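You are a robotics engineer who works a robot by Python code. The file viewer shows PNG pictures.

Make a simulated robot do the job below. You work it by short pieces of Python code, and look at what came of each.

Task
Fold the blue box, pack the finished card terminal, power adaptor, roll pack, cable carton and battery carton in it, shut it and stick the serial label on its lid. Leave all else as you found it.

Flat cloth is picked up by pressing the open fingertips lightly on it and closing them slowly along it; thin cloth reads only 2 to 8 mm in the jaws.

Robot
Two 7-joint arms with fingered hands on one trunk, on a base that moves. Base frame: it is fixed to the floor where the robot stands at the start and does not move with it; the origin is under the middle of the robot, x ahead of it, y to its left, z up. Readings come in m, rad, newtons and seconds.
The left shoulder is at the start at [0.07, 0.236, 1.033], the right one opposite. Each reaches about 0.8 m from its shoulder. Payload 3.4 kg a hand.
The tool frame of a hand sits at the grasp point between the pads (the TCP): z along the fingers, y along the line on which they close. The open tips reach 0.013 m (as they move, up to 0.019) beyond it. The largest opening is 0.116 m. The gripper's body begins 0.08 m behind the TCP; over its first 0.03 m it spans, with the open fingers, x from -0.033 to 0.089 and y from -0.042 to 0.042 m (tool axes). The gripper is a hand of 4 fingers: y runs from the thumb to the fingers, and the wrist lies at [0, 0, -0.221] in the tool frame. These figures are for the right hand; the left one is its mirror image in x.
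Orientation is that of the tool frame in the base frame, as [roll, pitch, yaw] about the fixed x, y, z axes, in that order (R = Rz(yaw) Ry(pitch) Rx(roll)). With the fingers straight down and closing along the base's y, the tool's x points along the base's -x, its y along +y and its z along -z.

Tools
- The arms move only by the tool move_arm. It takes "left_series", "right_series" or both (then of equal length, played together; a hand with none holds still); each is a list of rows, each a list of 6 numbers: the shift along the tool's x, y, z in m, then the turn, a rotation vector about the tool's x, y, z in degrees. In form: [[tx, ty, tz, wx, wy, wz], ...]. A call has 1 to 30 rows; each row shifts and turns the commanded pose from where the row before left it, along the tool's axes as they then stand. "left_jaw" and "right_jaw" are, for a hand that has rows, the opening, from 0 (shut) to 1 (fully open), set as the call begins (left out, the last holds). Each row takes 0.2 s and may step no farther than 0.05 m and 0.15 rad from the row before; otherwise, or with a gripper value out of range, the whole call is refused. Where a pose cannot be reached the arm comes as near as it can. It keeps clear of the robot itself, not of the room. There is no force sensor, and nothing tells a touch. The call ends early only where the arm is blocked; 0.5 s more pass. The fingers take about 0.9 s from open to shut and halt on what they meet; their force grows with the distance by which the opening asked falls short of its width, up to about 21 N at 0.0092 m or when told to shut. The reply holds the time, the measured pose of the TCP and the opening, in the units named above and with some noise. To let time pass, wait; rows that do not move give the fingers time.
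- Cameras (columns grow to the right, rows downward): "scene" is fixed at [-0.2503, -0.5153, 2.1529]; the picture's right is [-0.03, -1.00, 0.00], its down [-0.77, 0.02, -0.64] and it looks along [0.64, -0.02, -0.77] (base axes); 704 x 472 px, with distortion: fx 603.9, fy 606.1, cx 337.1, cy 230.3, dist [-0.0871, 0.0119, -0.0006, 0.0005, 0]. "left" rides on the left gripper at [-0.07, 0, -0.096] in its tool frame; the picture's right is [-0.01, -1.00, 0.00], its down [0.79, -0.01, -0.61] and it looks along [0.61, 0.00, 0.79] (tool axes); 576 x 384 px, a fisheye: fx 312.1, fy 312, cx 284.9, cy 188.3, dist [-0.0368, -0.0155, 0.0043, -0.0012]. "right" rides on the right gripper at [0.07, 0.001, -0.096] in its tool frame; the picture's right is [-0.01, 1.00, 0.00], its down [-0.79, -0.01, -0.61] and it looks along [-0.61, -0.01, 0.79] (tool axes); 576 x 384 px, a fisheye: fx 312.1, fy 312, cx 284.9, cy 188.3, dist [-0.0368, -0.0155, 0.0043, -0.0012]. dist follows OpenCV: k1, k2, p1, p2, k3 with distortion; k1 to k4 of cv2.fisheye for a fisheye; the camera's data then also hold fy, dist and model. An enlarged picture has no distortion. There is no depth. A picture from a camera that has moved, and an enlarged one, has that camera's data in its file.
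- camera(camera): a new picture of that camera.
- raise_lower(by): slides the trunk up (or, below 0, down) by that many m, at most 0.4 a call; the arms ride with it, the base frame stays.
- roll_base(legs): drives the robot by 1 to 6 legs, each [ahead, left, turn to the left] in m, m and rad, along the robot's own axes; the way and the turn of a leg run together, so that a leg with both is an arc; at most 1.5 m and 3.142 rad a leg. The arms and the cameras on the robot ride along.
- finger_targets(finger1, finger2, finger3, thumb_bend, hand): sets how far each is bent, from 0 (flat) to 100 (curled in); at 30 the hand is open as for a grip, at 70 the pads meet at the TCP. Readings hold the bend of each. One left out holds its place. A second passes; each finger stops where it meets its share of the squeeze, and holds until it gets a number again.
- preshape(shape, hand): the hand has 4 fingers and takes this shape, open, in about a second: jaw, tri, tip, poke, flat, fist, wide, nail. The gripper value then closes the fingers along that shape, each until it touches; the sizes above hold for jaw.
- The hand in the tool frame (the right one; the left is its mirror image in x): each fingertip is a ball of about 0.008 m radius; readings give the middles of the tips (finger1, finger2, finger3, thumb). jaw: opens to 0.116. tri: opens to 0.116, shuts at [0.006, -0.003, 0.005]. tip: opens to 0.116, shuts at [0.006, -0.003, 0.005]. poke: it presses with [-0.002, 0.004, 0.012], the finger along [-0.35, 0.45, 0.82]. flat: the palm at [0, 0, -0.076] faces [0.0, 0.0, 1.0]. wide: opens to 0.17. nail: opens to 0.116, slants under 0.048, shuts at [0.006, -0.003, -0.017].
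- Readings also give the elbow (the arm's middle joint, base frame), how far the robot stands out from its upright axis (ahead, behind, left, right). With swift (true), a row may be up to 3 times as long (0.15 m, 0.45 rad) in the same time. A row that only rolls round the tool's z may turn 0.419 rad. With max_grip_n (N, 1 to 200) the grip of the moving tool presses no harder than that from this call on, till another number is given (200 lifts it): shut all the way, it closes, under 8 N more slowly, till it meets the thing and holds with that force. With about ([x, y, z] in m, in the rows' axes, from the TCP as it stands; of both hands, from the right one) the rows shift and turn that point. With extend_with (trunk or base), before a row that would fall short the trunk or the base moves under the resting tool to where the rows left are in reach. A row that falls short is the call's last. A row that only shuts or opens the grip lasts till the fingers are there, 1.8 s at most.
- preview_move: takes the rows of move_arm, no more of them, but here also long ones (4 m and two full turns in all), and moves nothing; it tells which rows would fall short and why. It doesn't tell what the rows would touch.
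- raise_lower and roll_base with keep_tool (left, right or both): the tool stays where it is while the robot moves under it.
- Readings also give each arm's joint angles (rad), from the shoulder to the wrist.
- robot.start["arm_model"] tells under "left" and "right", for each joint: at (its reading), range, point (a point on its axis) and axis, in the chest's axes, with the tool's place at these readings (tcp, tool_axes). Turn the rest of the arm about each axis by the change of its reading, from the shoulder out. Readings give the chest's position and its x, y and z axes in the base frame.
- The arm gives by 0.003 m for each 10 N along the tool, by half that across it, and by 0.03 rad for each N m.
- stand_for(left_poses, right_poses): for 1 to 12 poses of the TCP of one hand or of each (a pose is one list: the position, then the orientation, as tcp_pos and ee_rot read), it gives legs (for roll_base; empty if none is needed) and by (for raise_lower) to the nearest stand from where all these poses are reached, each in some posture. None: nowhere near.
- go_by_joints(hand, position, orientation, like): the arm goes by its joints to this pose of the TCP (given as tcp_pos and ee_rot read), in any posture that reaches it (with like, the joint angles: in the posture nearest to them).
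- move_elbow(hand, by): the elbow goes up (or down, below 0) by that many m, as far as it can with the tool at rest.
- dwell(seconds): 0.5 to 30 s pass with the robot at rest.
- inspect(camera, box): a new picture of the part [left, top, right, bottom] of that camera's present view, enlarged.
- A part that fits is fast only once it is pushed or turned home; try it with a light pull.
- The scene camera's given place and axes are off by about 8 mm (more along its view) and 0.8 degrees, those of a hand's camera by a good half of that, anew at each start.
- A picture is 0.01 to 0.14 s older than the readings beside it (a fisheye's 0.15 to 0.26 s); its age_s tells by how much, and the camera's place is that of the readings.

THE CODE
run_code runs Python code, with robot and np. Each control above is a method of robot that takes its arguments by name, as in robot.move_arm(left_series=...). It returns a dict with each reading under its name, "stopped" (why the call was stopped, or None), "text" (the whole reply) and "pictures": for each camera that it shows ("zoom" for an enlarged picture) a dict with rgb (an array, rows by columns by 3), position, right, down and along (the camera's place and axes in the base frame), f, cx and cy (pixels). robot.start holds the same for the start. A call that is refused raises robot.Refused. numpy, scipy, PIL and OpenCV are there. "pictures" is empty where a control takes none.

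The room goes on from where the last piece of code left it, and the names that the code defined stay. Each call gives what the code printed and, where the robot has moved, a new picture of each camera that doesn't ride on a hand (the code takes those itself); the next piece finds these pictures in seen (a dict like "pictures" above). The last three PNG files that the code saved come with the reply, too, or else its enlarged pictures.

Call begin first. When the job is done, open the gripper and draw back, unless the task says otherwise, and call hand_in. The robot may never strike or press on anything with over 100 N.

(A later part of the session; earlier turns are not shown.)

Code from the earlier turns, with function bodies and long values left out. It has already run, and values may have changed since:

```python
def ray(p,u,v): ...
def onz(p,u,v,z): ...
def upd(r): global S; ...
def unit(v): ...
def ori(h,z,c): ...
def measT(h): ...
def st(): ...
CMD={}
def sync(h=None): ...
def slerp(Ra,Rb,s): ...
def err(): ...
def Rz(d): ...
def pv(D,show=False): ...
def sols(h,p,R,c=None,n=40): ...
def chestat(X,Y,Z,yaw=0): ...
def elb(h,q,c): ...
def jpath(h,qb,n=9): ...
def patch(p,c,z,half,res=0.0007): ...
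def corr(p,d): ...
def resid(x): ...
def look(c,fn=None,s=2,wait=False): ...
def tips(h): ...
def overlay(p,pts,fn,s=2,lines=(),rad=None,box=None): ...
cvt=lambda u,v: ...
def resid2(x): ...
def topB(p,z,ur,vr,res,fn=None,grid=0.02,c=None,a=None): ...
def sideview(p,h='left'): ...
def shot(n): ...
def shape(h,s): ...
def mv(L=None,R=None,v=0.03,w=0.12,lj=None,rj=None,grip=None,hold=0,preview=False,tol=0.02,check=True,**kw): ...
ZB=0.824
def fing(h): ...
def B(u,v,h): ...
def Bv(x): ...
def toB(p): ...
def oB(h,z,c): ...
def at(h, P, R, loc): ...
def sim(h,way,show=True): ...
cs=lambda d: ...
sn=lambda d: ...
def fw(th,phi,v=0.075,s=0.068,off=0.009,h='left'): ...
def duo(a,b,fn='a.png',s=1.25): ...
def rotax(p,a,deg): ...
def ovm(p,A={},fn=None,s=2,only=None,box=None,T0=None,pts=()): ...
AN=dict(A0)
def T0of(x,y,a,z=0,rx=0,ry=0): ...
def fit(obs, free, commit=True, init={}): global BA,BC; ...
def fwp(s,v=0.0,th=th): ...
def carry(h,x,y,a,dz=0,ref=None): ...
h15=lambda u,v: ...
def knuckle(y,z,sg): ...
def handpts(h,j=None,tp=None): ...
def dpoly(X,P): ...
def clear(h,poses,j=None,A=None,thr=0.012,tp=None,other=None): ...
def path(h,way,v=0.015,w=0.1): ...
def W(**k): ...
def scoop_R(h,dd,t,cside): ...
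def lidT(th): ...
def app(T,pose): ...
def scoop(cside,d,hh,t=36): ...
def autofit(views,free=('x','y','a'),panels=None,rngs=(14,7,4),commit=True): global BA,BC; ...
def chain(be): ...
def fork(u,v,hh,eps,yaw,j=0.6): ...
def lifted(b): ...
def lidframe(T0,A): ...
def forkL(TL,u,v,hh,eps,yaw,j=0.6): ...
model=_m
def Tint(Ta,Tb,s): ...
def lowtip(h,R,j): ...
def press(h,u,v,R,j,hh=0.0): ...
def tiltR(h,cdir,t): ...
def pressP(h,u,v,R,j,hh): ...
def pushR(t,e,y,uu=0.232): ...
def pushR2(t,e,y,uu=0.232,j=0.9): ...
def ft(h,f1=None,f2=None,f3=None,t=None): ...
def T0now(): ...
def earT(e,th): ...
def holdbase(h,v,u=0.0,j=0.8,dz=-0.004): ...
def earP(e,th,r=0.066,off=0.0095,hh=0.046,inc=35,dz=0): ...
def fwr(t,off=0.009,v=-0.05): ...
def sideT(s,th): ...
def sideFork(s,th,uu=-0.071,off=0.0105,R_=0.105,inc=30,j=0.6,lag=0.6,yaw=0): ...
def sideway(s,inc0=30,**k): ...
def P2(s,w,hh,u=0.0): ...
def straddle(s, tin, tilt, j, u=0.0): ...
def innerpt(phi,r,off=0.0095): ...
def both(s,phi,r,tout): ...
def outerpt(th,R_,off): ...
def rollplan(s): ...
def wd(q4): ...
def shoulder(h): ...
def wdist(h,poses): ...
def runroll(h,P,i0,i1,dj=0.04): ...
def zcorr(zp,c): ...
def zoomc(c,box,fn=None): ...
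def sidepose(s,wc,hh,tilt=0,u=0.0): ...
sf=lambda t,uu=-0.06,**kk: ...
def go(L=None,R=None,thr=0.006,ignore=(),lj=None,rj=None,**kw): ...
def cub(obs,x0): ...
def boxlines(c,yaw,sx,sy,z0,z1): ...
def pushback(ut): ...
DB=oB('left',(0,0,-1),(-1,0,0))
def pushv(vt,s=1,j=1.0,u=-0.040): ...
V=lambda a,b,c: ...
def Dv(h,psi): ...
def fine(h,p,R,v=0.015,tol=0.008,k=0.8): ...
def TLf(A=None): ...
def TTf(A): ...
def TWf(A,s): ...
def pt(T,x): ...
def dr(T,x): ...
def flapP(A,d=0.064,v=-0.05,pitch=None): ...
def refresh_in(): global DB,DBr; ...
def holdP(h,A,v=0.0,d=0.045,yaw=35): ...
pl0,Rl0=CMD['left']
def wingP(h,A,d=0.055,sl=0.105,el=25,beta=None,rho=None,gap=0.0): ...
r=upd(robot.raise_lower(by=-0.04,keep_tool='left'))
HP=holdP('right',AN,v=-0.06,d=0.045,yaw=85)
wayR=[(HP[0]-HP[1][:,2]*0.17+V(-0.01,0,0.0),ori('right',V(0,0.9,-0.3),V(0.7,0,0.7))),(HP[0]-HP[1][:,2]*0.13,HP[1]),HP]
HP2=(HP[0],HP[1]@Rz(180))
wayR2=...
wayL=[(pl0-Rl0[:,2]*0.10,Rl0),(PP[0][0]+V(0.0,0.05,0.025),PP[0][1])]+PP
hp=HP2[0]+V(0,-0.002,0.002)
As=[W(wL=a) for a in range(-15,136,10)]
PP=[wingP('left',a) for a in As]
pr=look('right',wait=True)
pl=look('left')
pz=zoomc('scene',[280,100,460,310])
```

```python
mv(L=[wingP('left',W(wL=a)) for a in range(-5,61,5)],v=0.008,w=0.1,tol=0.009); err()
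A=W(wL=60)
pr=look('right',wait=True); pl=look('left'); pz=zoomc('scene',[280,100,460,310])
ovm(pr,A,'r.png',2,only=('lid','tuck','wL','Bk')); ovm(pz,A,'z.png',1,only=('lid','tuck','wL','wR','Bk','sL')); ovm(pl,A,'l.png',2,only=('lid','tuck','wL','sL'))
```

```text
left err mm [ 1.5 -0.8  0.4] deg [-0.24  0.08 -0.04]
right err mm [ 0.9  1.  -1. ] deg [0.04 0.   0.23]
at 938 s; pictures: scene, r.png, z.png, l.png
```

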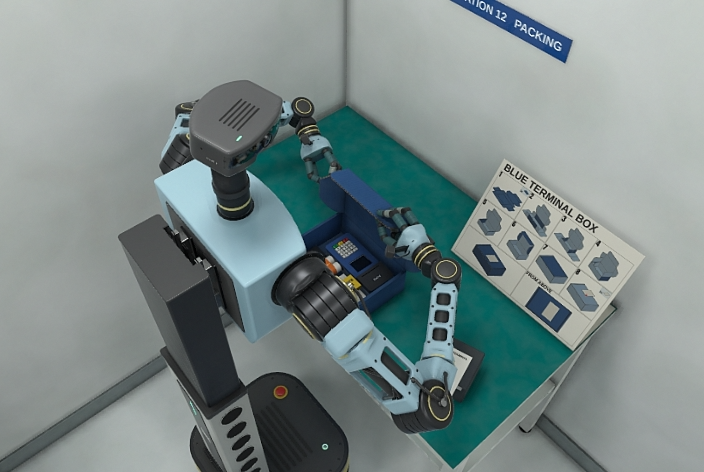

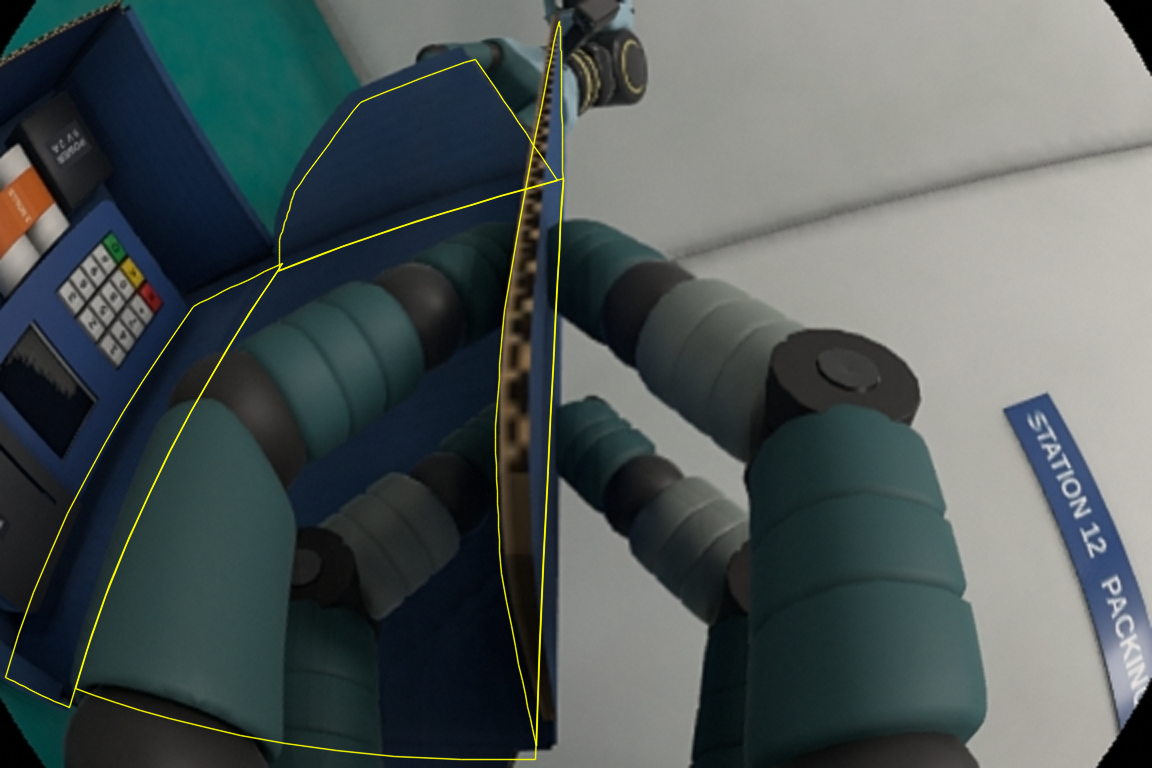

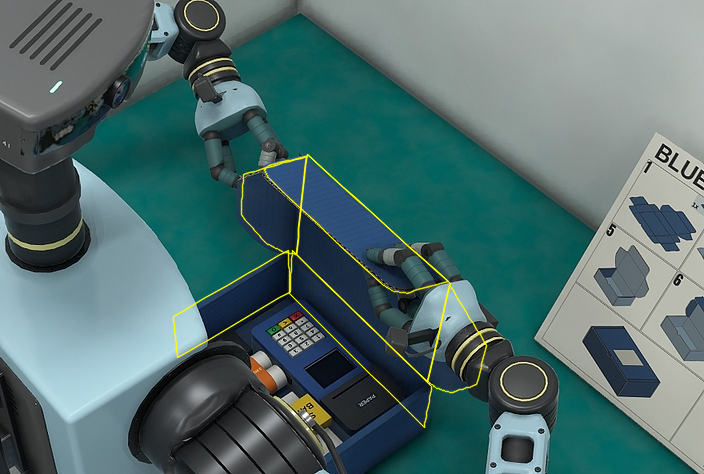

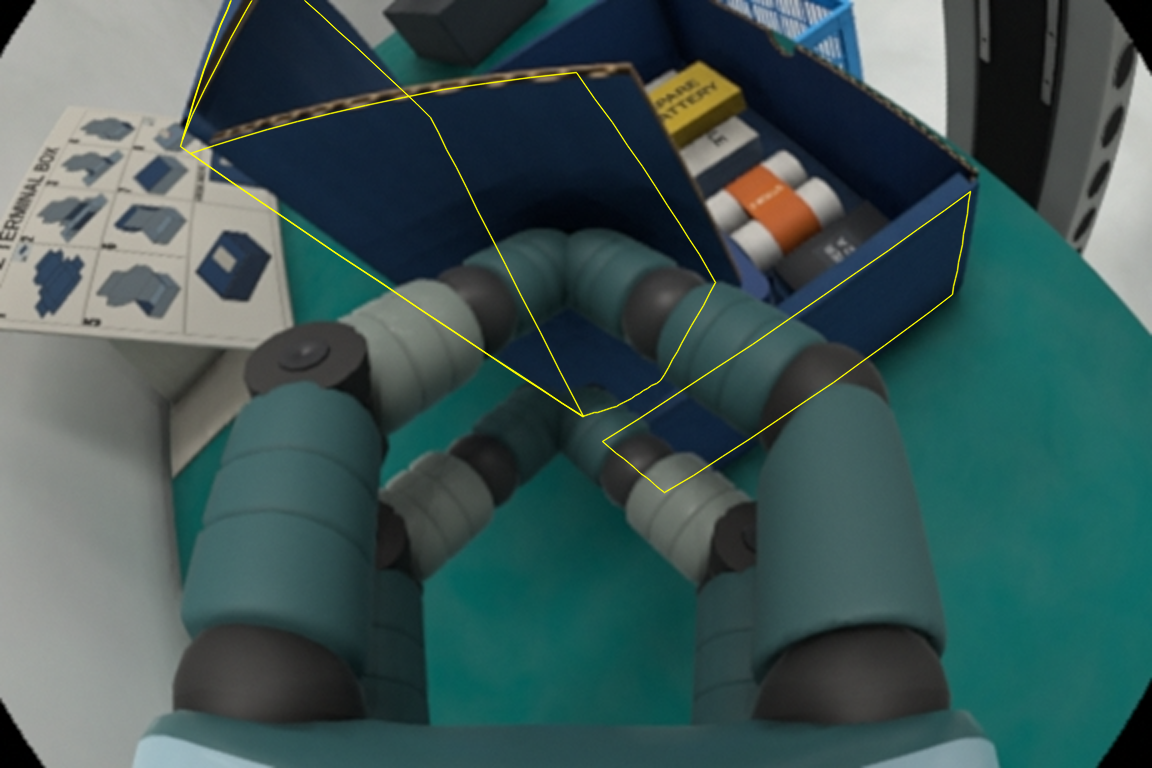

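```python
H=lambda a,b:((a-0.5)/2,(b-0.5)/2)
obs=[(pl,H(631,65),'wL',4),(pl,H(212,138),'wL',5),(pl,H(740,282),'wL',(3,4)),(pl,H(953,293),'sL',0),(pr,H(467,47),'wL',4),(pr,H(272,247),'lid',3),(pr,H(124,8),'sL',1),(pr,H(533,751),'lid',1)]
fit(obs,('x','y','a','wL','lid'),init={'wL':58})
```

```text
{'x': 0.1807, 'y': -0.0191, 'a': -1.3141, 'wL': 56.5364, 'lid': -2.0594} res [-2.5  0.6  0.6 -2.4 -2.5  1.6 -4.4  1.5  0.1  0.8  6.7  3.4 -0.5  1.3 -3.1]
at 938 s; pictures: none, as the robot has not moved
```

```python
refresh_in()
mv(L=[wingP('left',W(wL=a)) for a in list(range(65,121,5))+[122]],v=0.008,w=0.1,tol=0.009); err()
A=W(wL=122)
pl=look('left',wait=True); ovm(pl,A,'l0.png',2,only=('lid','tuck','wL','sL','tL'))
mv(L=[wingP('left',W(wL=a),beta=np.interp(a,[80,135],[-8,18]) if a>80 else -8,rho=0) for a in (112,102,92,82,74)],v=0.008,w=0.1,tol=0.009)
A=W(wL=86)
pr=look('right',wait=True); pl=look('left'); pz=zoomc('scene',[280,100,460,310])
ovm(pz,A,'z.png',1,only=('lid','tuck','wL','wR','Bk','sL')); ovm(pl,A,'l.png',2,only=('lid','tuck','wL','sL','tL'))
```

```text
left err mm [ 1.1 -0.   1.3] deg [-0.41 -0.05  0.11]
right err mm [ 1.1  1.  -0.9] deg [0.04 0.   0.23]
at 946 s; pictures: scene, l0.png, z.png, l.png
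```

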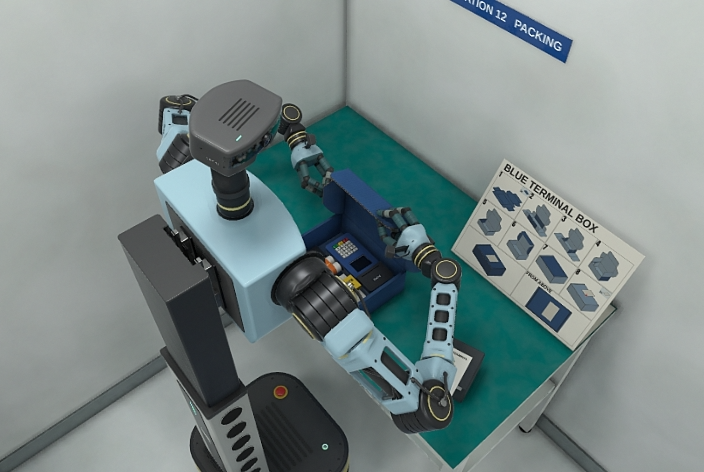

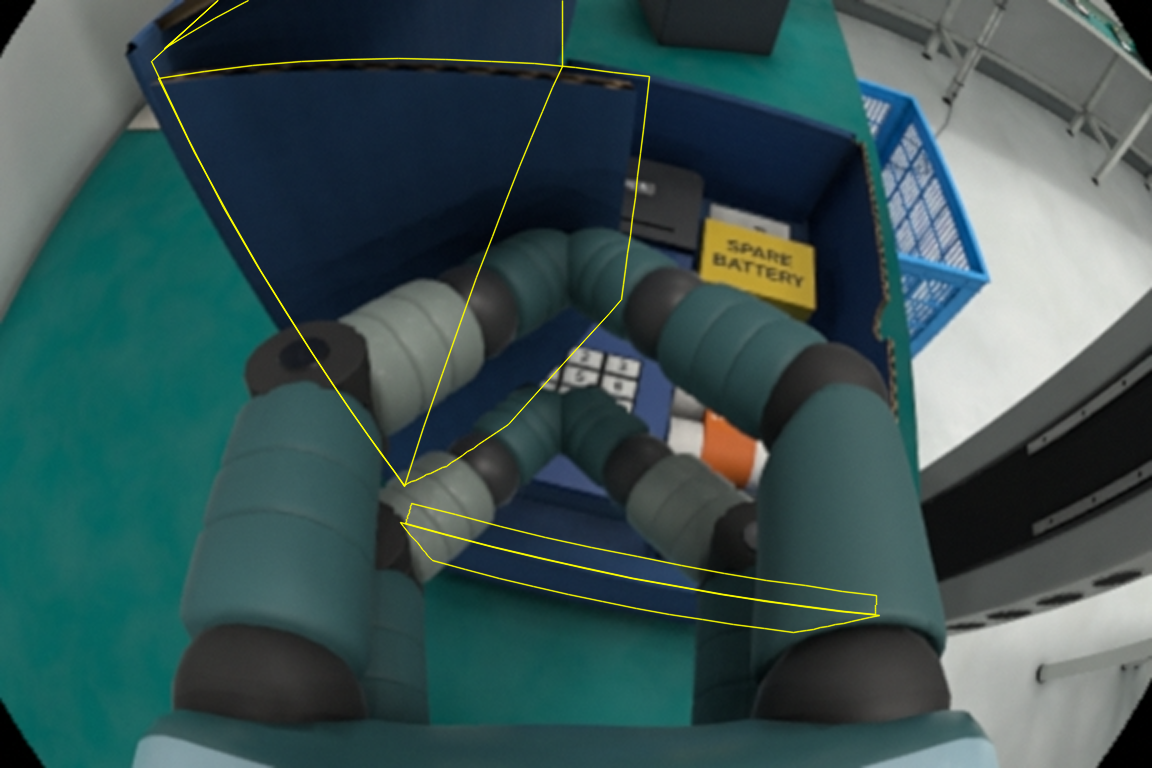

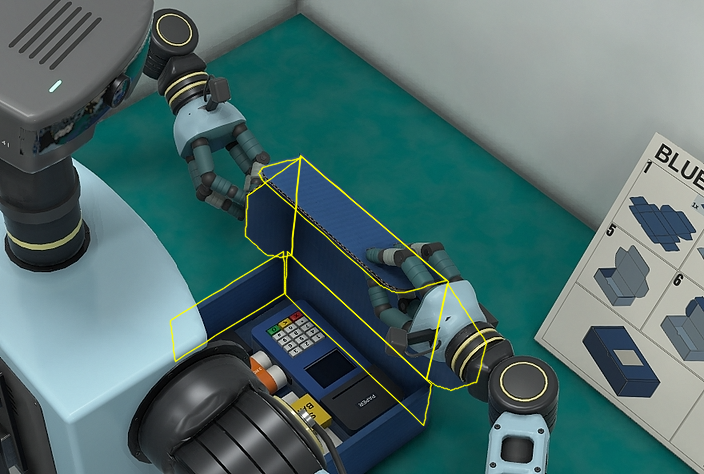

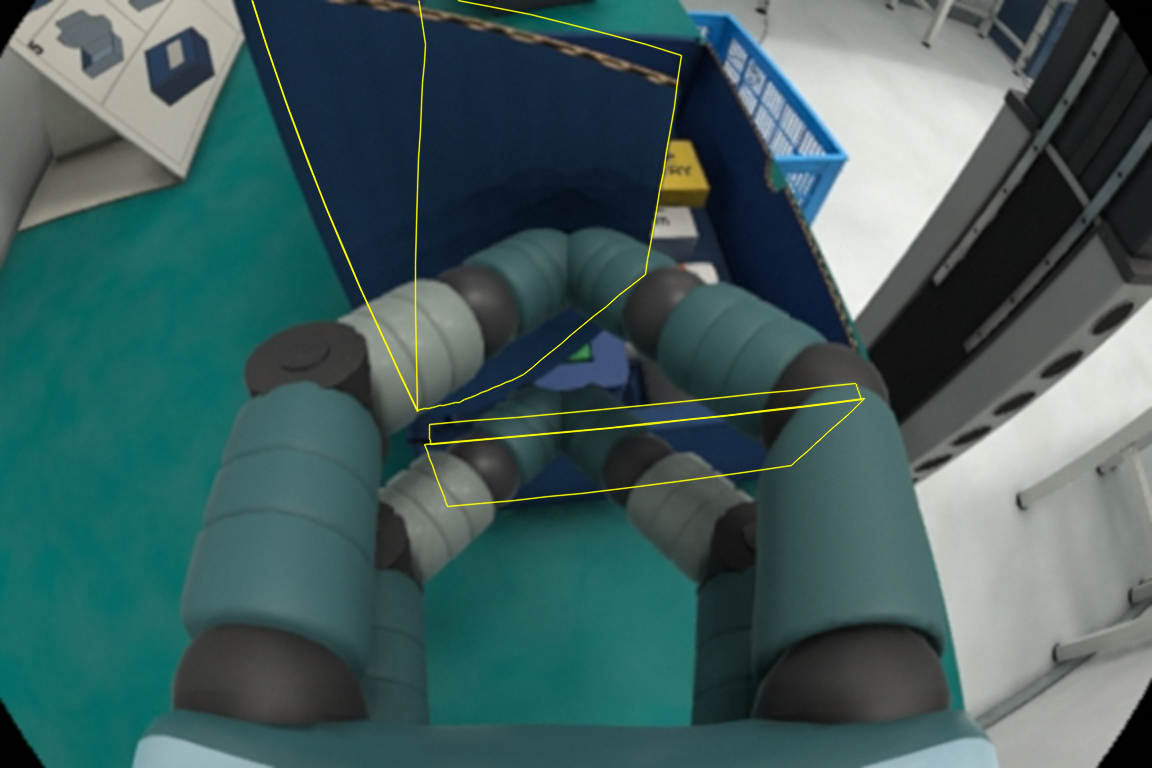

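```python
AN['wL']=82
c0,R0=CMD['left']
viewL=(B(-0.035,0.122,0.17),DB)
way=[(c0+V(-0.02,0.04,0.01),R0),(B(-0.02,0.19,0.18),ori('left',V(0,-0.5,-0.85),V(-0.7,-0.3,0.5))),viewL]
print(wdist('left',path('left',way))); sim('left',way); clear('left',path('left',way),j=0.6,thr=0.02,other=(*CMD['right'],0.0))
go(L=way,v=0.025,lj=0.6,tol=0.012)
pl=look('left',wait=True); ovm(pl,AN,'l.png',2,only=('lid','tuck','wL','sL','tL','iL'))
zl=zoomc('left',[190,60,382,384],'z.png')
```

```text
(np.float64(0.269), np.float64(0.442))
left q [ 0.92  0.96 -1.15  2.38  1.22 -1.73 -0.26] err 0.0 elb [0.05 0.39 1.18] wrist [0.15 0.1  1.22] maxY 0.458
left near: {'wL': (0.004, 'link1', 17)}
Traceback (most recent call last):
  File "code168", line 7, in <module>
    go(L=way,v=0.025,lj=0.6,tol=0.012)
    ~~^^^^^^^^^^^^^^^^^^^^^^^^^^^^^^^^
  File "code100", line 11, in go
    if bad: raise RuntimeError('too near, nothing moved: %s %s'%(h,bad))
            ^^^^^^^^^^^^^^^^^^^^^^^^^^^^^^^^^^^^^^^^^^^^^^^^^^^^^^^^^^^^
RuntimeError: too near, nothing moved: left {'wL': (0.004, 'link1', 17)}
at 946 s; pictures: none, as the robot has not moved
```

```python
viewL=(B(-0.04,0.122,0.17),DB)
way=[(c0+V(-0.02,0.04,0.01),R0),(B(-0.03,0.21,0.18),ori('left',V(0,-0.5,-0.85),V(-0.7,-0.3,0.5))),(B(-0.04,0.18,0.17),DB),viewL]
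print(wdist('left',path('left',way))); clear('left',path('left',way),j=0.6,thr=0.02,other=(*CMD['right'],0.0))
go(L=way,v=0.025,lj=0.6,tol=0.012)
pl=look('left',wait=True); ovm(pl,AN,'l.png',2,only=('lid','tuck','wL','sL','tL','iL'))
zl=zoomc('left',[150,90,420,360],'z.png')
```

```text
(np.float64(0.255), np.float64(0.442))
left near: {'wL': (0.0179, 'tip0', 0)}
at 952 s; pictures: scene, l.png, z.png
```

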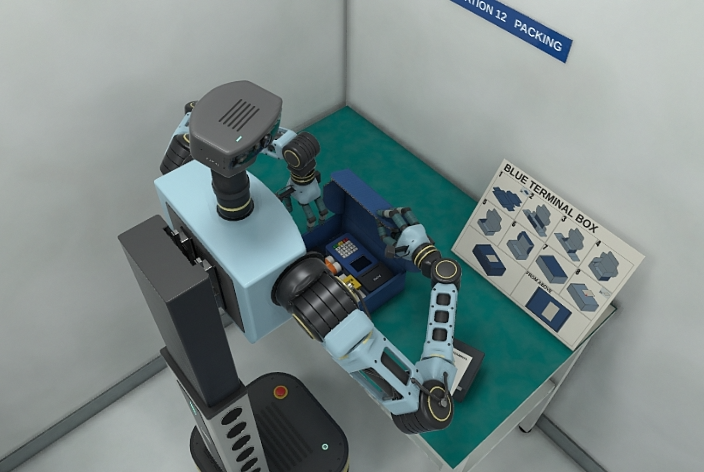

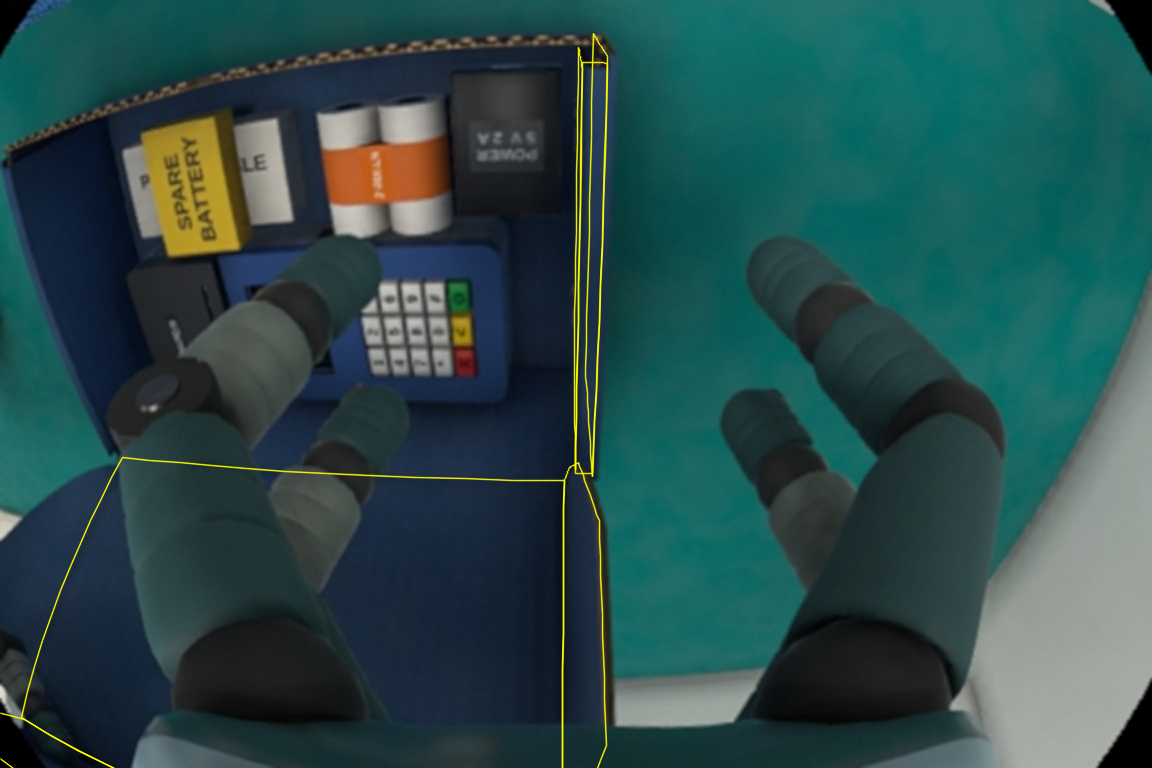

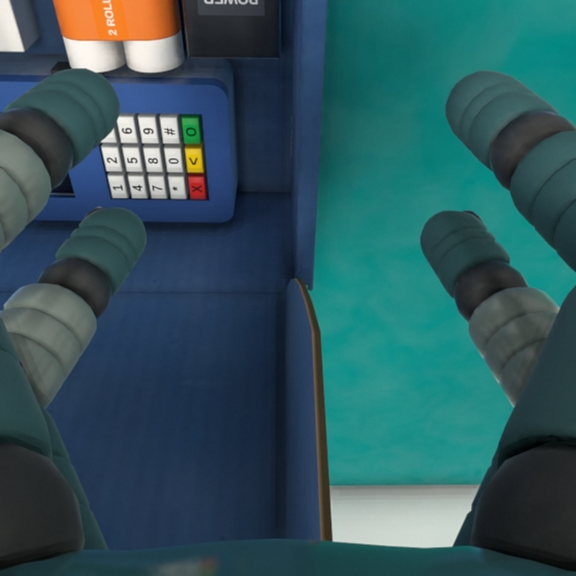

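```python
def wp(h,a,**k):
    key='wL' if h=='left' else 'wR'
    return wingP(h,W(**{key:a}),beta=np.interp(a,[80,135],[-8,18]),rho=0,**k)
def overL(peak,start=72):
    p0=wp('left',start)
    mid=(B(-0.03,0.21,0.18),ori('left',V(0,-0.5,-0.85),V(-0.7,-0.3,0.5)))
    go(L=[(B(-0.04,0.18,0.17),DB),mid],v=0.03,tol=0.012)
    go(L=[(p0[0]+V(-0.015,0.035,0.01),p0[1]),p0],v=0.02,lj=0.0,tol=0.01,thr=0.002)
    mv(L=[wp('left',a) for a in np.linspace(start+6,peak,11)],v=0.008,w=0.1,tol=0.009); err()
    global pk; pk=look('left',wait=True)
    mv(L=[wp('left',a) for a in np.linspace(peak-8,start+4,6)],v=0.008,w=0.1,tol=0.009)
    c0,R0=CMD['left']
    mv(L=[(c0+V(-0.02,0.04,0.01),R0)],v=0.02)
    go(L=[mid,(B(-0.04,0.18,0.17),DB),viewL],v=0.03,lj=0.6,tol=0.012)
overL(131)
ovm(pk,W(wL=131),'l0.png',2,only=('lid','tuck','wL','sL','tL'))
AN['wL']=90
pl=look('left',wait=True); ovm(pl,AN,'l.png',2,only=('lid','tuck','wL','sL','tL','iL'))
zl=zoomc('left',[200,190,380,370],'z.png')
```

```text
left err mm [0.7 0.6 1.6] deg [-0.38  0.03 -0.01]
right err mm [ 1.1  1.  -0.9] deg [ 0.02 -0.11  0.  ]
at 969 s; pictures: scene, l0.png, l.png, z.png
```

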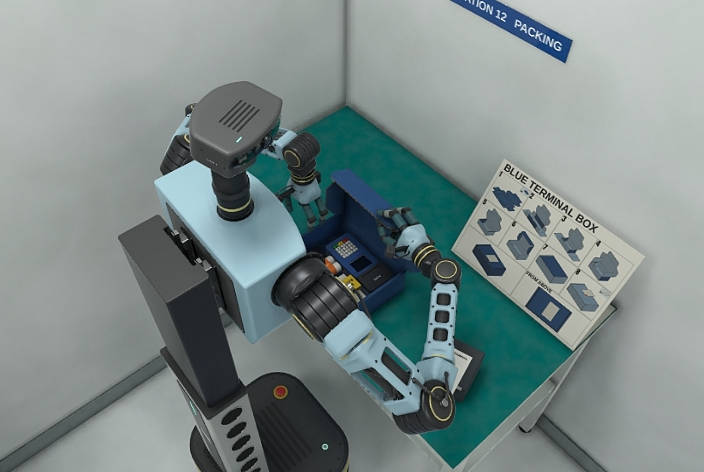

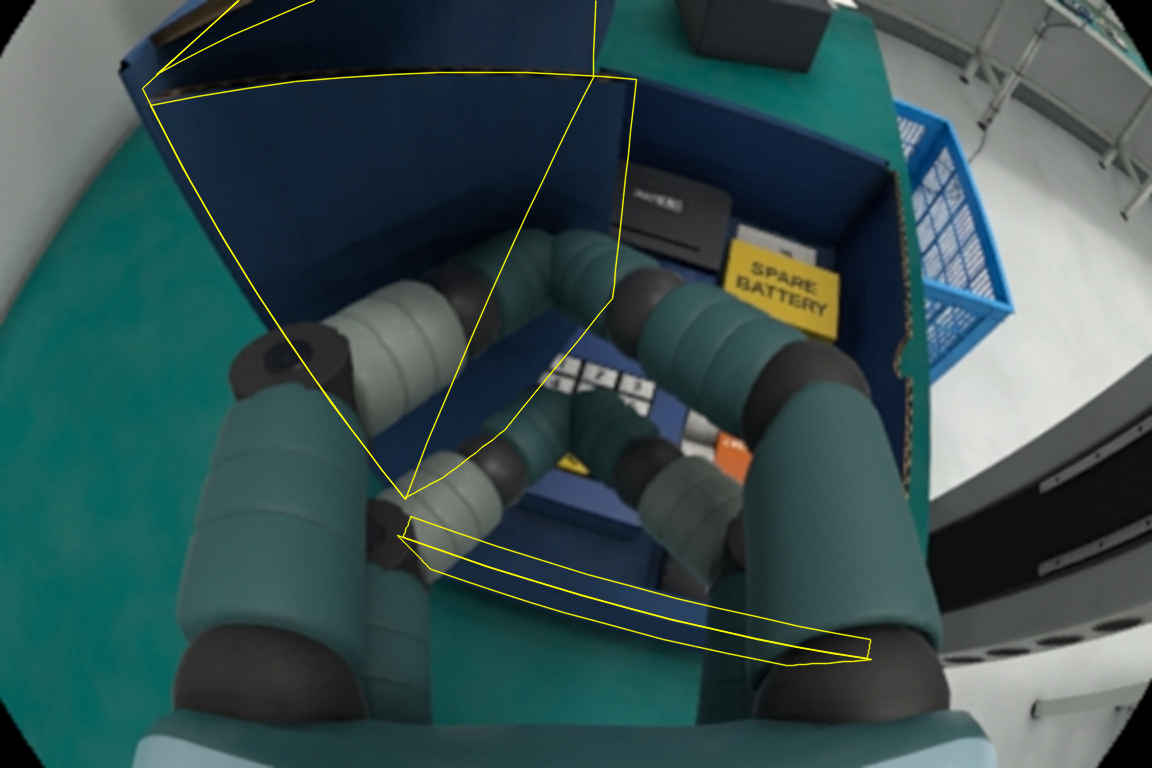

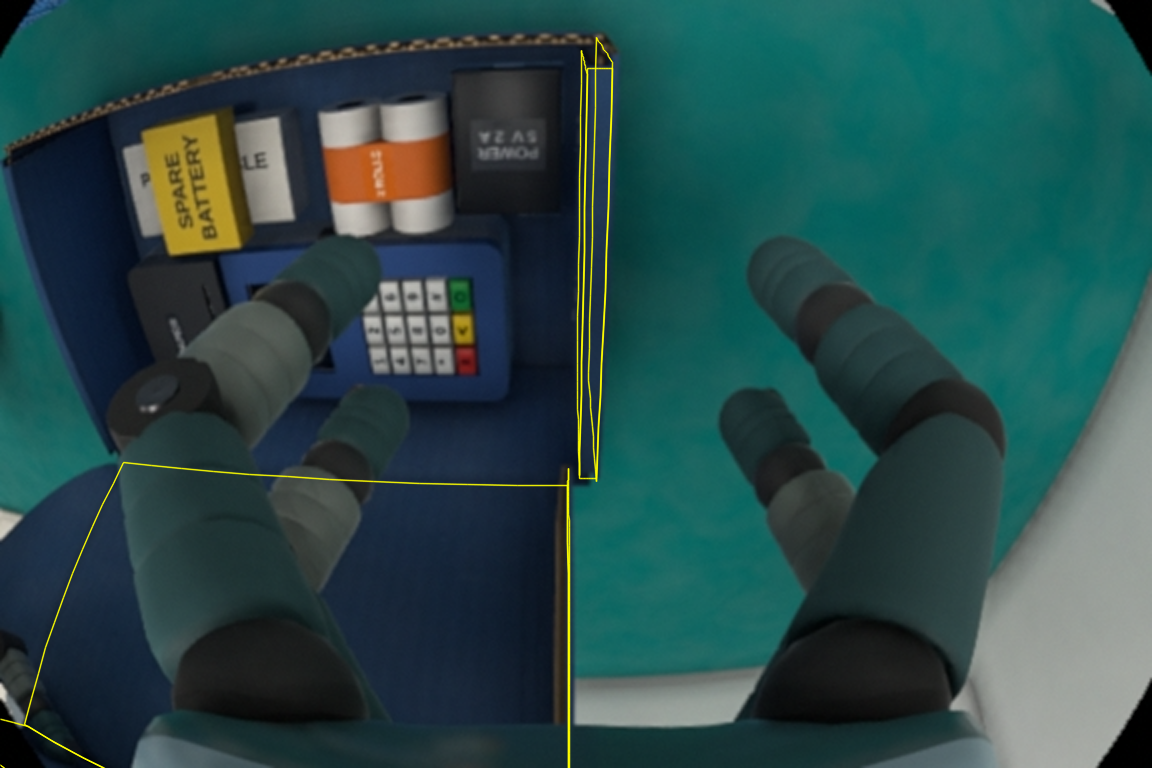

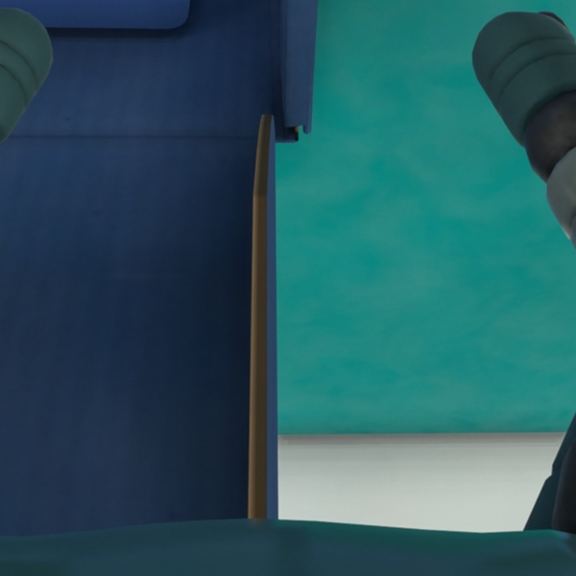

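```python
za=zoomc('left',[215,5,335,125],'z.png')
def onu(p,a,b,u):
    o,d=ray(p,a,b); n=Bv(V(1,0,0)); t=(B(u,0,0)-o)@n/(d@n); return toB(o+t*d)
print('cam',toB(pl['position']) if 'position' in pl else pl.keys())
M=model(AN); print([toB(x).round(3) for x in M['wL']])
for nm,(a,b,u) in dict(win=(252,200,0.023),wout=(267,200,0.023),win2=(248,500,0.027),wout2=(266,500,0.027),w0in=(262,116,0.066),w0out=(272,116,0.066),cre=(278,450,0.10),wallin=(284,125,0.083),wallout=(312,128,0.087)).items():
    print(nm,onu(zl,a,b,u))
```

```text
cam [-0.113   0.121   0.2673]
[array([0.089, 0.122, 0.081]), array([0.073, 0.122, 0.087]), array([0.052, 0.122, 0.106]), array([0.022, 0.122, 0.158]), array([0.027, 0.122, 0.223]), array([0.1  , 0.122, 0.242])]
win [0.023  0.1187 0.1575]
wout [0.023  0.1218 0.1575]
win2 [0.027  0.1188 0.2124]
wout2 [0.027  0.1216 0.2124]
w0in [0.066  0.1205 0.0913]
w0out [0.066  0.1235 0.0913]
cre [0.1    0.1249 0.1724]
wallin [0.083  0.1277 0.0786]
wallout [0.087  0.137  0.0761]
at 969 s; pictures: z.png
```

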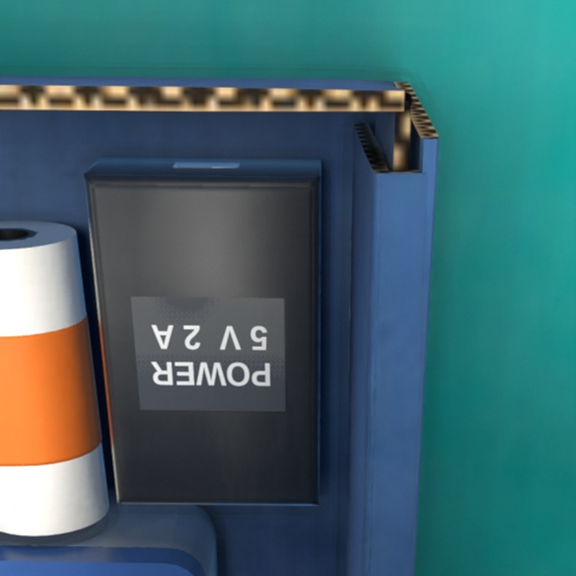

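```python
for nm,(a,b,h) in dict(aL1=(320,182,0.024),aL2=(319,500,0.024),aR1=(88,180,0.024),wallbot=(354,200,0.0),wallbot2=(350,500,0.0),walltop=(374,175,0.08),walltop2=(363,560,0.08),wallout=(435,175,0.08),Ftop=(300,110,0.08),Fout=(300,86,0.08)).items():
    print(nm,toB(onz(za,a,b,ZB+h)))
```

```text
aL1 [-0.0754  0.1198  0.024 ]
aL2 [-0.0144  0.1196  0.024 ]
aR1 [-0.0755  0.0772  0.024 ]
wallbot [-0.0685  0.1267  0.    ]
wallbot2 [-0.0048  0.1268  0.    ]
walltop [-0.085   0.1277  0.08  ]
walltop2 [-0.0265  0.1275  0.08  ]
wallout [-0.085   0.1364  0.08  ]
Ftop [-0.0928  0.1174  0.08  ]
Fout [-0.0956  0.1174  0.08  ]
at 969 s; pictures: none, as the robot has not moved
```

```python
def wingmeas(h,zp,rows=(250,480),show=True):
    # brown edge columns on given rows
    im=zp['rgb'].astype(float); out=[]
    for r_ in rows:
        row_=im[r_-4:r_+5].mean(0); br=(row_[:,0]-row_[:,2]); idx=np.where(br>8)[0]; idx=idx[(idx>150)&(idx<430)]
        out.append((idx.min(),idx.max()) if len(idx) else None)
    return out
print(wingmeas('left',zl))
upd(robot.dwell(seconds=12))
zl2=zoomc('left',[200,190,380,370],'z.png'); print(wingmeas('left',zl2))
```

```text
[(np.int64(252), np.int64(265)), (np.int64(248), np.int64(265))]
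[(np.int64(252), np.int64(264)), (np.int64(248), np.int64(264))]
at 981 s; pictures: scene, z.png
```

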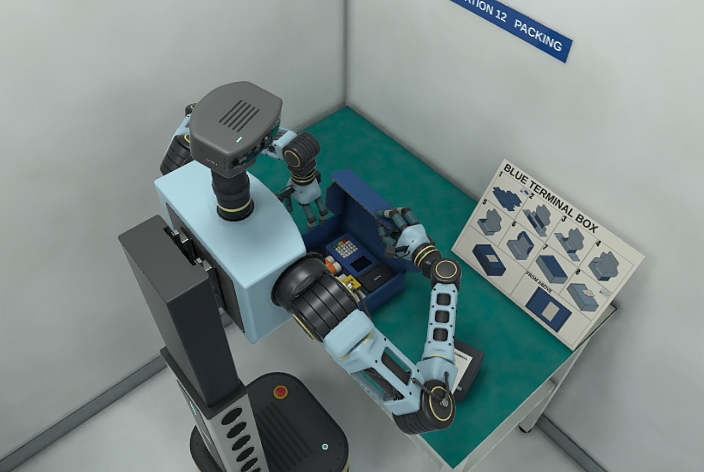

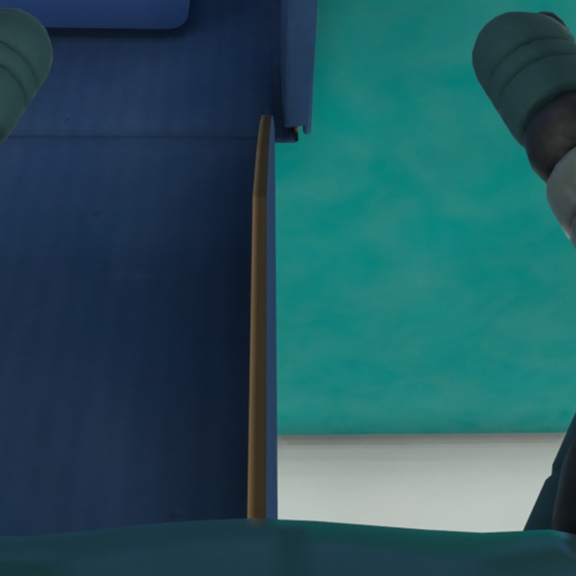

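```python
AN['wL']=92.5
mv(rj=0.35,hold=4)
c0,R0=CMD['right']
mv(R=[(c0-R0[:,2]*0.07,R0)],v=0.015,tol=0.01); mv(R=[(c0-R0[:,2]*0.14,R0)],v=0.025,tol=0.01)
go(R=[(V(0.20,-0.30,1.09),R0)],v=0.03)
go(L=[(B(-0.035,0.19,0.17),DB),(V(0.16,0.23,1.03),DB)],v=0.03)
r=upd(robot.roll_base(legs=[[-0.015,0.0,np.radians(10)]])); print(r['stopped']); sync()
st(); print(shoulder('left'),shoulder('right'))
pz=zoomc('scene',[280,130,460,340]); pr=look('right',wait=True); pl=look('left')
ovm(pz,AN,'z.png',2,only=('lid','tuck','wL','wR','Bk','sL','sR','F')); ovm(pr,AN,'r.png',2,only=('lid','tuck','wL','wR','Bk','sR'))
```

```text
None
left p [0.0904 0.2809 1.0305] z [ 0.001  0.001 -1.   ] c [-0.988 -0.153 -0.001] gap 0.0698 jaw q [ 0.83  1.47 -0.91  2.4   1.47 -1.57 -0.68] elb [-0.15  0.47  1.26]
right p [ 0.2241 -0.2343  1.0893] z [-0.04   0.999 -0.033] c [-0.936 -0.026  0.35 ] gap 0.0411 jaw q [-0.3   0.96  0.18  1.79  2.51 -1.37 -1.24] elb [-0.06 -0.5   1.12]
chest [-0.1901 -0.0528  1.2752] t 990.3
[-0.1605  0.1927  1.2749] [-0.0863 -0.2736  1.2758]
at 991 s; pictures: scene, z.png, r.png
```

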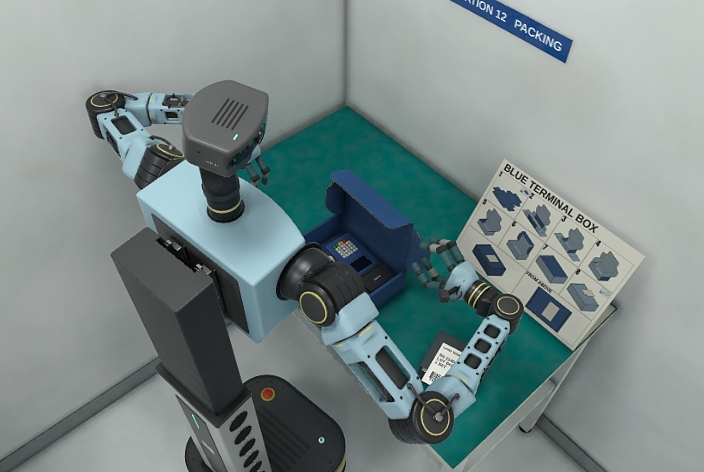

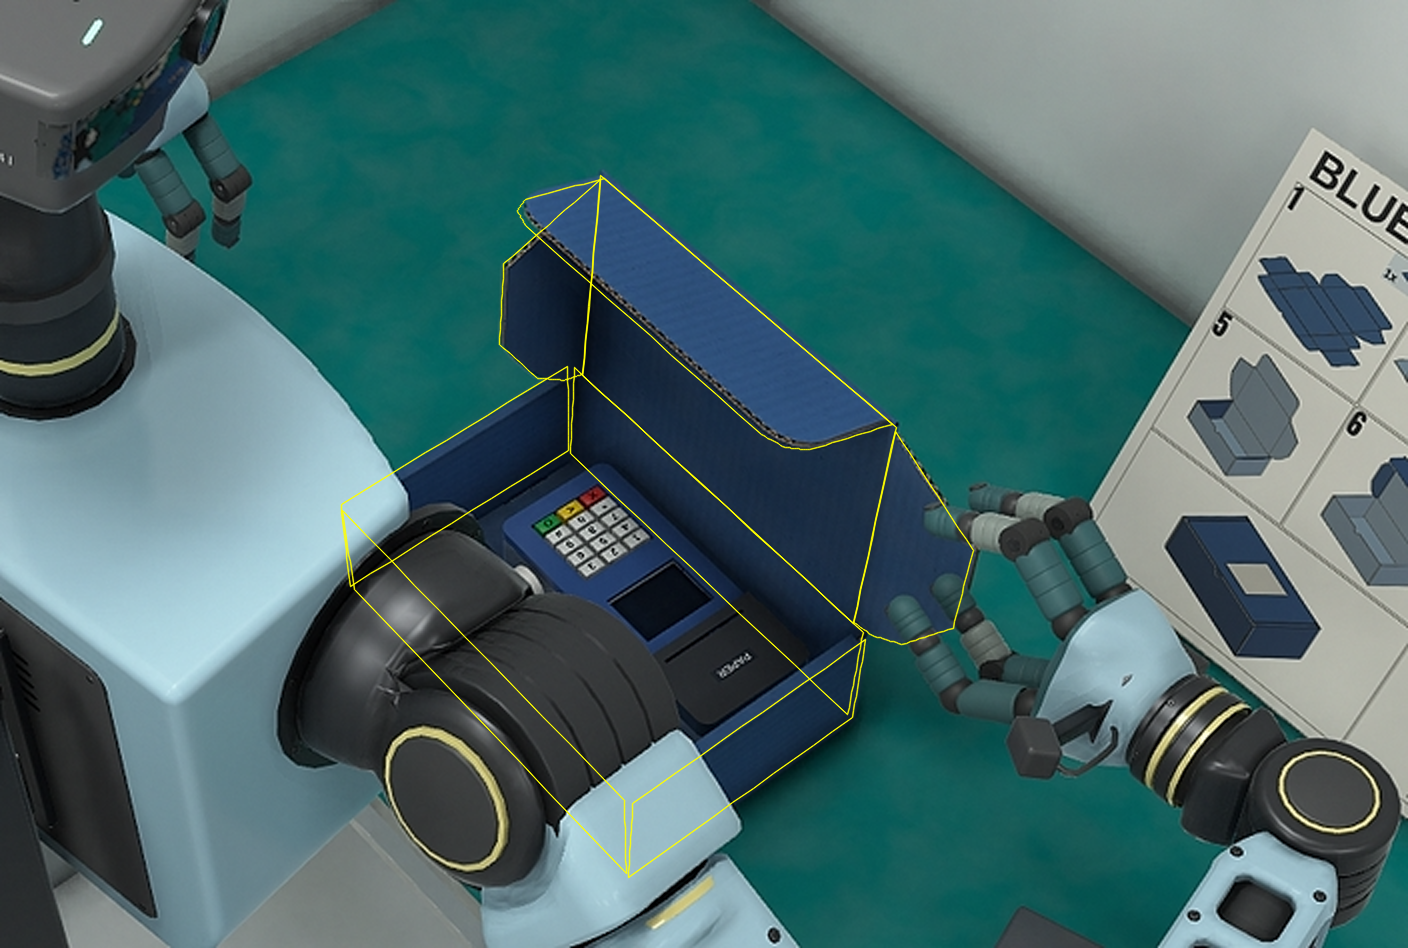

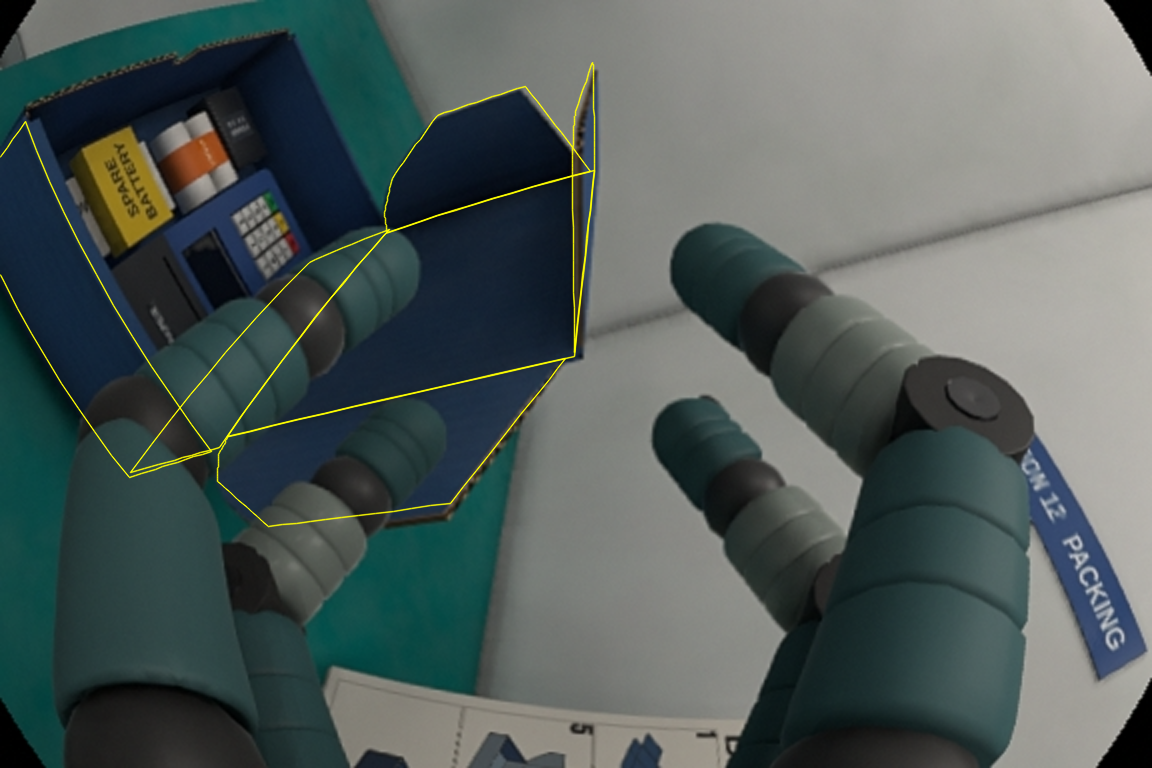

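```python
AN.update(lid=-2.7,wR=3)
for flip in (0,180):
    HP=holdP('left',AN,v=0.015,d=0.053,yaw=45); HP=(HP[0],HP[1]@Rz(flip))
    pre=(HP[0]-HP[1][:,2]*0.085,HP[1])
    midR=slerp(CMD['left'][1],HP[1],0.6)
    wayL=[(V(0.13,0.2,1.07),midR),(pre[0]+V(0,0.04,0),HP[1]),pre,HP]
    print(flip,HP[1].round(2)[:,0],wdist('left',path('left',wayL))); sim('left',wayL[:3]); sim('left',wayL); clear('left',path('left',wayL),j=0.3,thr=0.02); mv(L=wayL,preview=True)
As=[W(wR=a) for a in range(-15,136,10)]; PP=[wingP('right',a) for a in As]
wayR=[(V(0.26,-0.29,1.06),CMD['right'][1]),(PP[0][0]+V(0.0,-0.08,0.035),PP[0][1])]+PP
print(wdist('right',path('right',wayR))); sim('right',wayR[:3]); sim('right',wayR)
clear('right',path('right',wayR[:3]),j=0,thr=0.02)
clear('right',PP[1:],j=0,A=As[1:],other=(HP[0],HP[1],0.0),thr=0.02)
```

```text
0 [-0.68 -0.69  0.25] (np.float64(0.15), np.float64(0.283))
left q [ 1.07  1.4  -1.59  2.5  -0.21 -0.21 -1.53] err 0.364 elb [-0.13  0.46  1.24] wrist [0.04 0.23 1.16] maxY 0.467
left q [ 1.1   1.   -1.6   2.33 -0.13 -0.38 -1.6 ] err 0.364 elb [-0.04  0.43  1.2 ] wrist [0.09 0.16 1.14] maxY 0.467
left near: {'tuck': (0.0096, 'cam', 33)}
left hand would fall short: row 3, 4, 5, 6, 7, 8, 9, 10, 11, 12, 13, 15 (row 3: joint 4 at its end (1 is at the shoulder); short by 0.007 m and 0.105 rad; another posture of the arm reaches the last pose; with extend_with the robot looks for a place from which the rows are in reach)
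left fingertips at the last pose, as now bent (base frame): [[0.756, -0.595, 1.043], [0.719, -0.592, 1.052], [0.737, -0.616, 1.133], [0.774, -0.62, 1.123]]
180 [ 0.68  0.69 -0.25] (np.float64(0.224), np.float64(0.283))
left q [ 1.51  1.37 -2.04  2.5   2.65  0.24 -1.21] err 0.0321 elb [-0.12  0.46  1.26] wrist [0.04 0.23 1.16] maxY 0.467
left q [ 1.52  0.94 -2.03  2.33  2.65  0.45 -1.06] err 0.0321 elb [-0.01  0.42  1.25] wrist [0.09 0.16 1.14] maxY 0.467
left near: {'tuck': (0.0119, 'body', 26)}
left hand would fall short: row 14, 15, 16 (row 14: joint 4 at its end (1 is at the shoulder); short by 0.01 m and 0.052 rad; another posture of the arm reaches the last pose; with extend_with the robot looks for a place from which the rows are in reach)
left fingertips at the last pose, as now bent (base frame): [[0.738, -0.615, 1.133], [0.774, -0.62, 1.123], [0.756, -0.596, 1.043], [0.719, -0.592, 1.052]]
(np.float64(0.311), np.float64(0.518))
right q [ 0.54  0.74 -0.4   1.22  1.98 -1.64 -1.5 ] err 0.0 elb [ 0.07 -0.43  1.11] wrist [ 0.37 -0.39  1.1 ] maxY -0.388
right q [-0.33  1.06 -0.15  2.21  1.71 -0.61  0.69] err 0.0 elb [-0.07 -0.51  1.14] wrist [ 0.16 -0.31  1.1 ] maxY -0.313
right near: {'wR': (0.0165, 'tip0', 16)}
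right near: {'wR': (-0.0002, 'tip0', 14), 'lid': (0.0152, 'knu0', 14)}
at 991 s; pictures: scene
```

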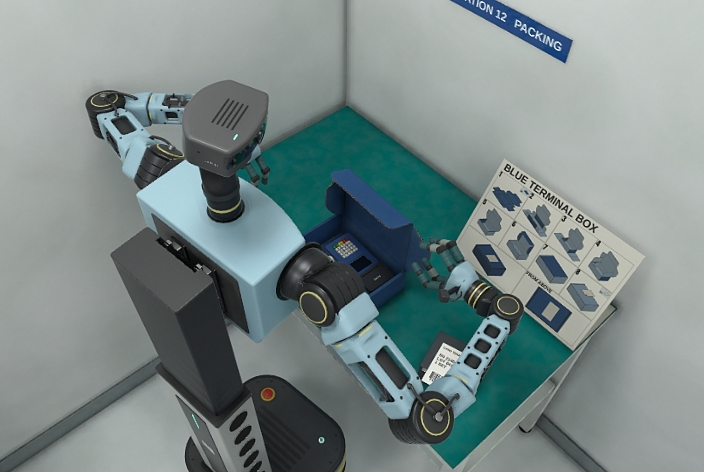

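```python
r=upd(robot.roll_base(legs=[[-0.04,0.0,0.0]])); print(r['stopped']); sync()
HP=holdP('left',AN,v=0.02,d=0.053,yaw=45); HP=(HP[0],HP[1]@Rz(180))
pre=(HP[0]-HP[1][:,2]*0.07,HP[1])
midR=slerp(CMD['left'][1],HP[1],0.55)
wayL=[(V(0.13,0.2,1.06),midR),(pre[0]+V(0,0.04,0),HP[1]),pre,HP]
print(wdist('left',path('left',wayL))); sim('left',wayL[:3]); sim('left',wayL); clear('left',path('left',wayL),j=0.3,thr=0.02); mv(L=wayL,preview=True)
wayR=[(V(0.26,-0.29,1.06),CMD['right'][1]),(PP[0][0]+V(0.0,-0.08,0.035),PP[0][1])]+PP
print(wdist('right',path('right',wayR))); mv(R=wayR[:4],preview=True)
clear('right',PP[1:],j=0,A=As[1:],other=(HP[0],HP[1],0.0),thr=0.02)
```

```text
None
(np.float64(0.272), np.float64(0.32))
left q [ 0.47  1.16 -0.88  2.37  0.86 -0.28  0.47] err 0.0002 elb [-0.17  0.44  1.17] wrist [0.04 0.21 1.16] maxY 0.46
left q [ 0.54  0.84 -0.94  2.18  0.76 -0.42  0.44] err 0.0002 elb [-0.11  0.39  1.11] wrist [0.09 0.16 1.14] maxY 0.46
left near: {'tuck': (0.0125, 'body', 25)}
in reach
(np.float64(0.345), np.float64(0.554))
in reach
right near: {'wR': (-0.0002, 'tip0', 14), 'lid': (0.0152, 'knu0', 14)}
at 992 s; pictures: scene
```

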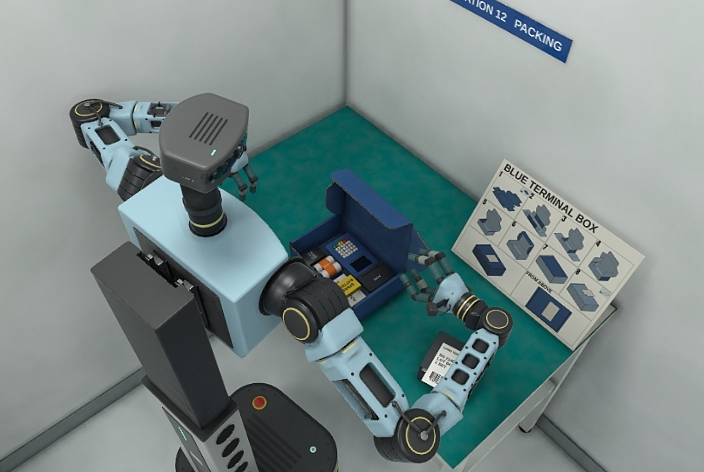

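```python
go(L=wayL[:3],v=0.025,lj=0.35,tol=0.012); err(); st()
go(R=wayR[:3],v=0.025,rj=0.0,tol=0.012); err()
pl=look('left',wait=True); pr=look('right')
ovm(pl,AN,'l.png',2,only=('lid','tuck','wL','wR','Bk','sR')); ovm(pr,AN,'r.png',2,only=('lid','tuck','wR','sR'))
```

```text
left err mm [ 3.2 -0.4 -0.1] deg [-0.06  0.38 -0.19]
right err mm [ 4.2 -1.8 -1.1] deg [-0.11  0.11  0.04]
left p [0.1891 0.0535 1.1069] z [ 0.641 -0.725 -0.253] c [-0.678 -0.689  0.255] gap 0.0395 jaw q [ 0.5   1.18 -0.9   2.38  0.85 -0.26  0.49] elb [-0.16  0.44  1.18]
right p [ 0.1863 -0.2405  1.089 ] z [-0.042  0.999 -0.034] c [-0.936 -0.027  0.35 ] gap 0.0411 jaw q [-0.3   0.96  0.18  1.79  2.51 -1.37 -1.24] elb [-0.11 -0.51  1.12]
chest [-0.2283 -0.061   1.2757] t 996.1
left err mm [2.  1.8 0.3] deg [-0.06  0.38 -0.19]
right err mm [ 3.2 -1.8  0.1] deg [ 0.07  0.42 -0.06]
at 1000 s; pictures: scene, l.png, r.png
```

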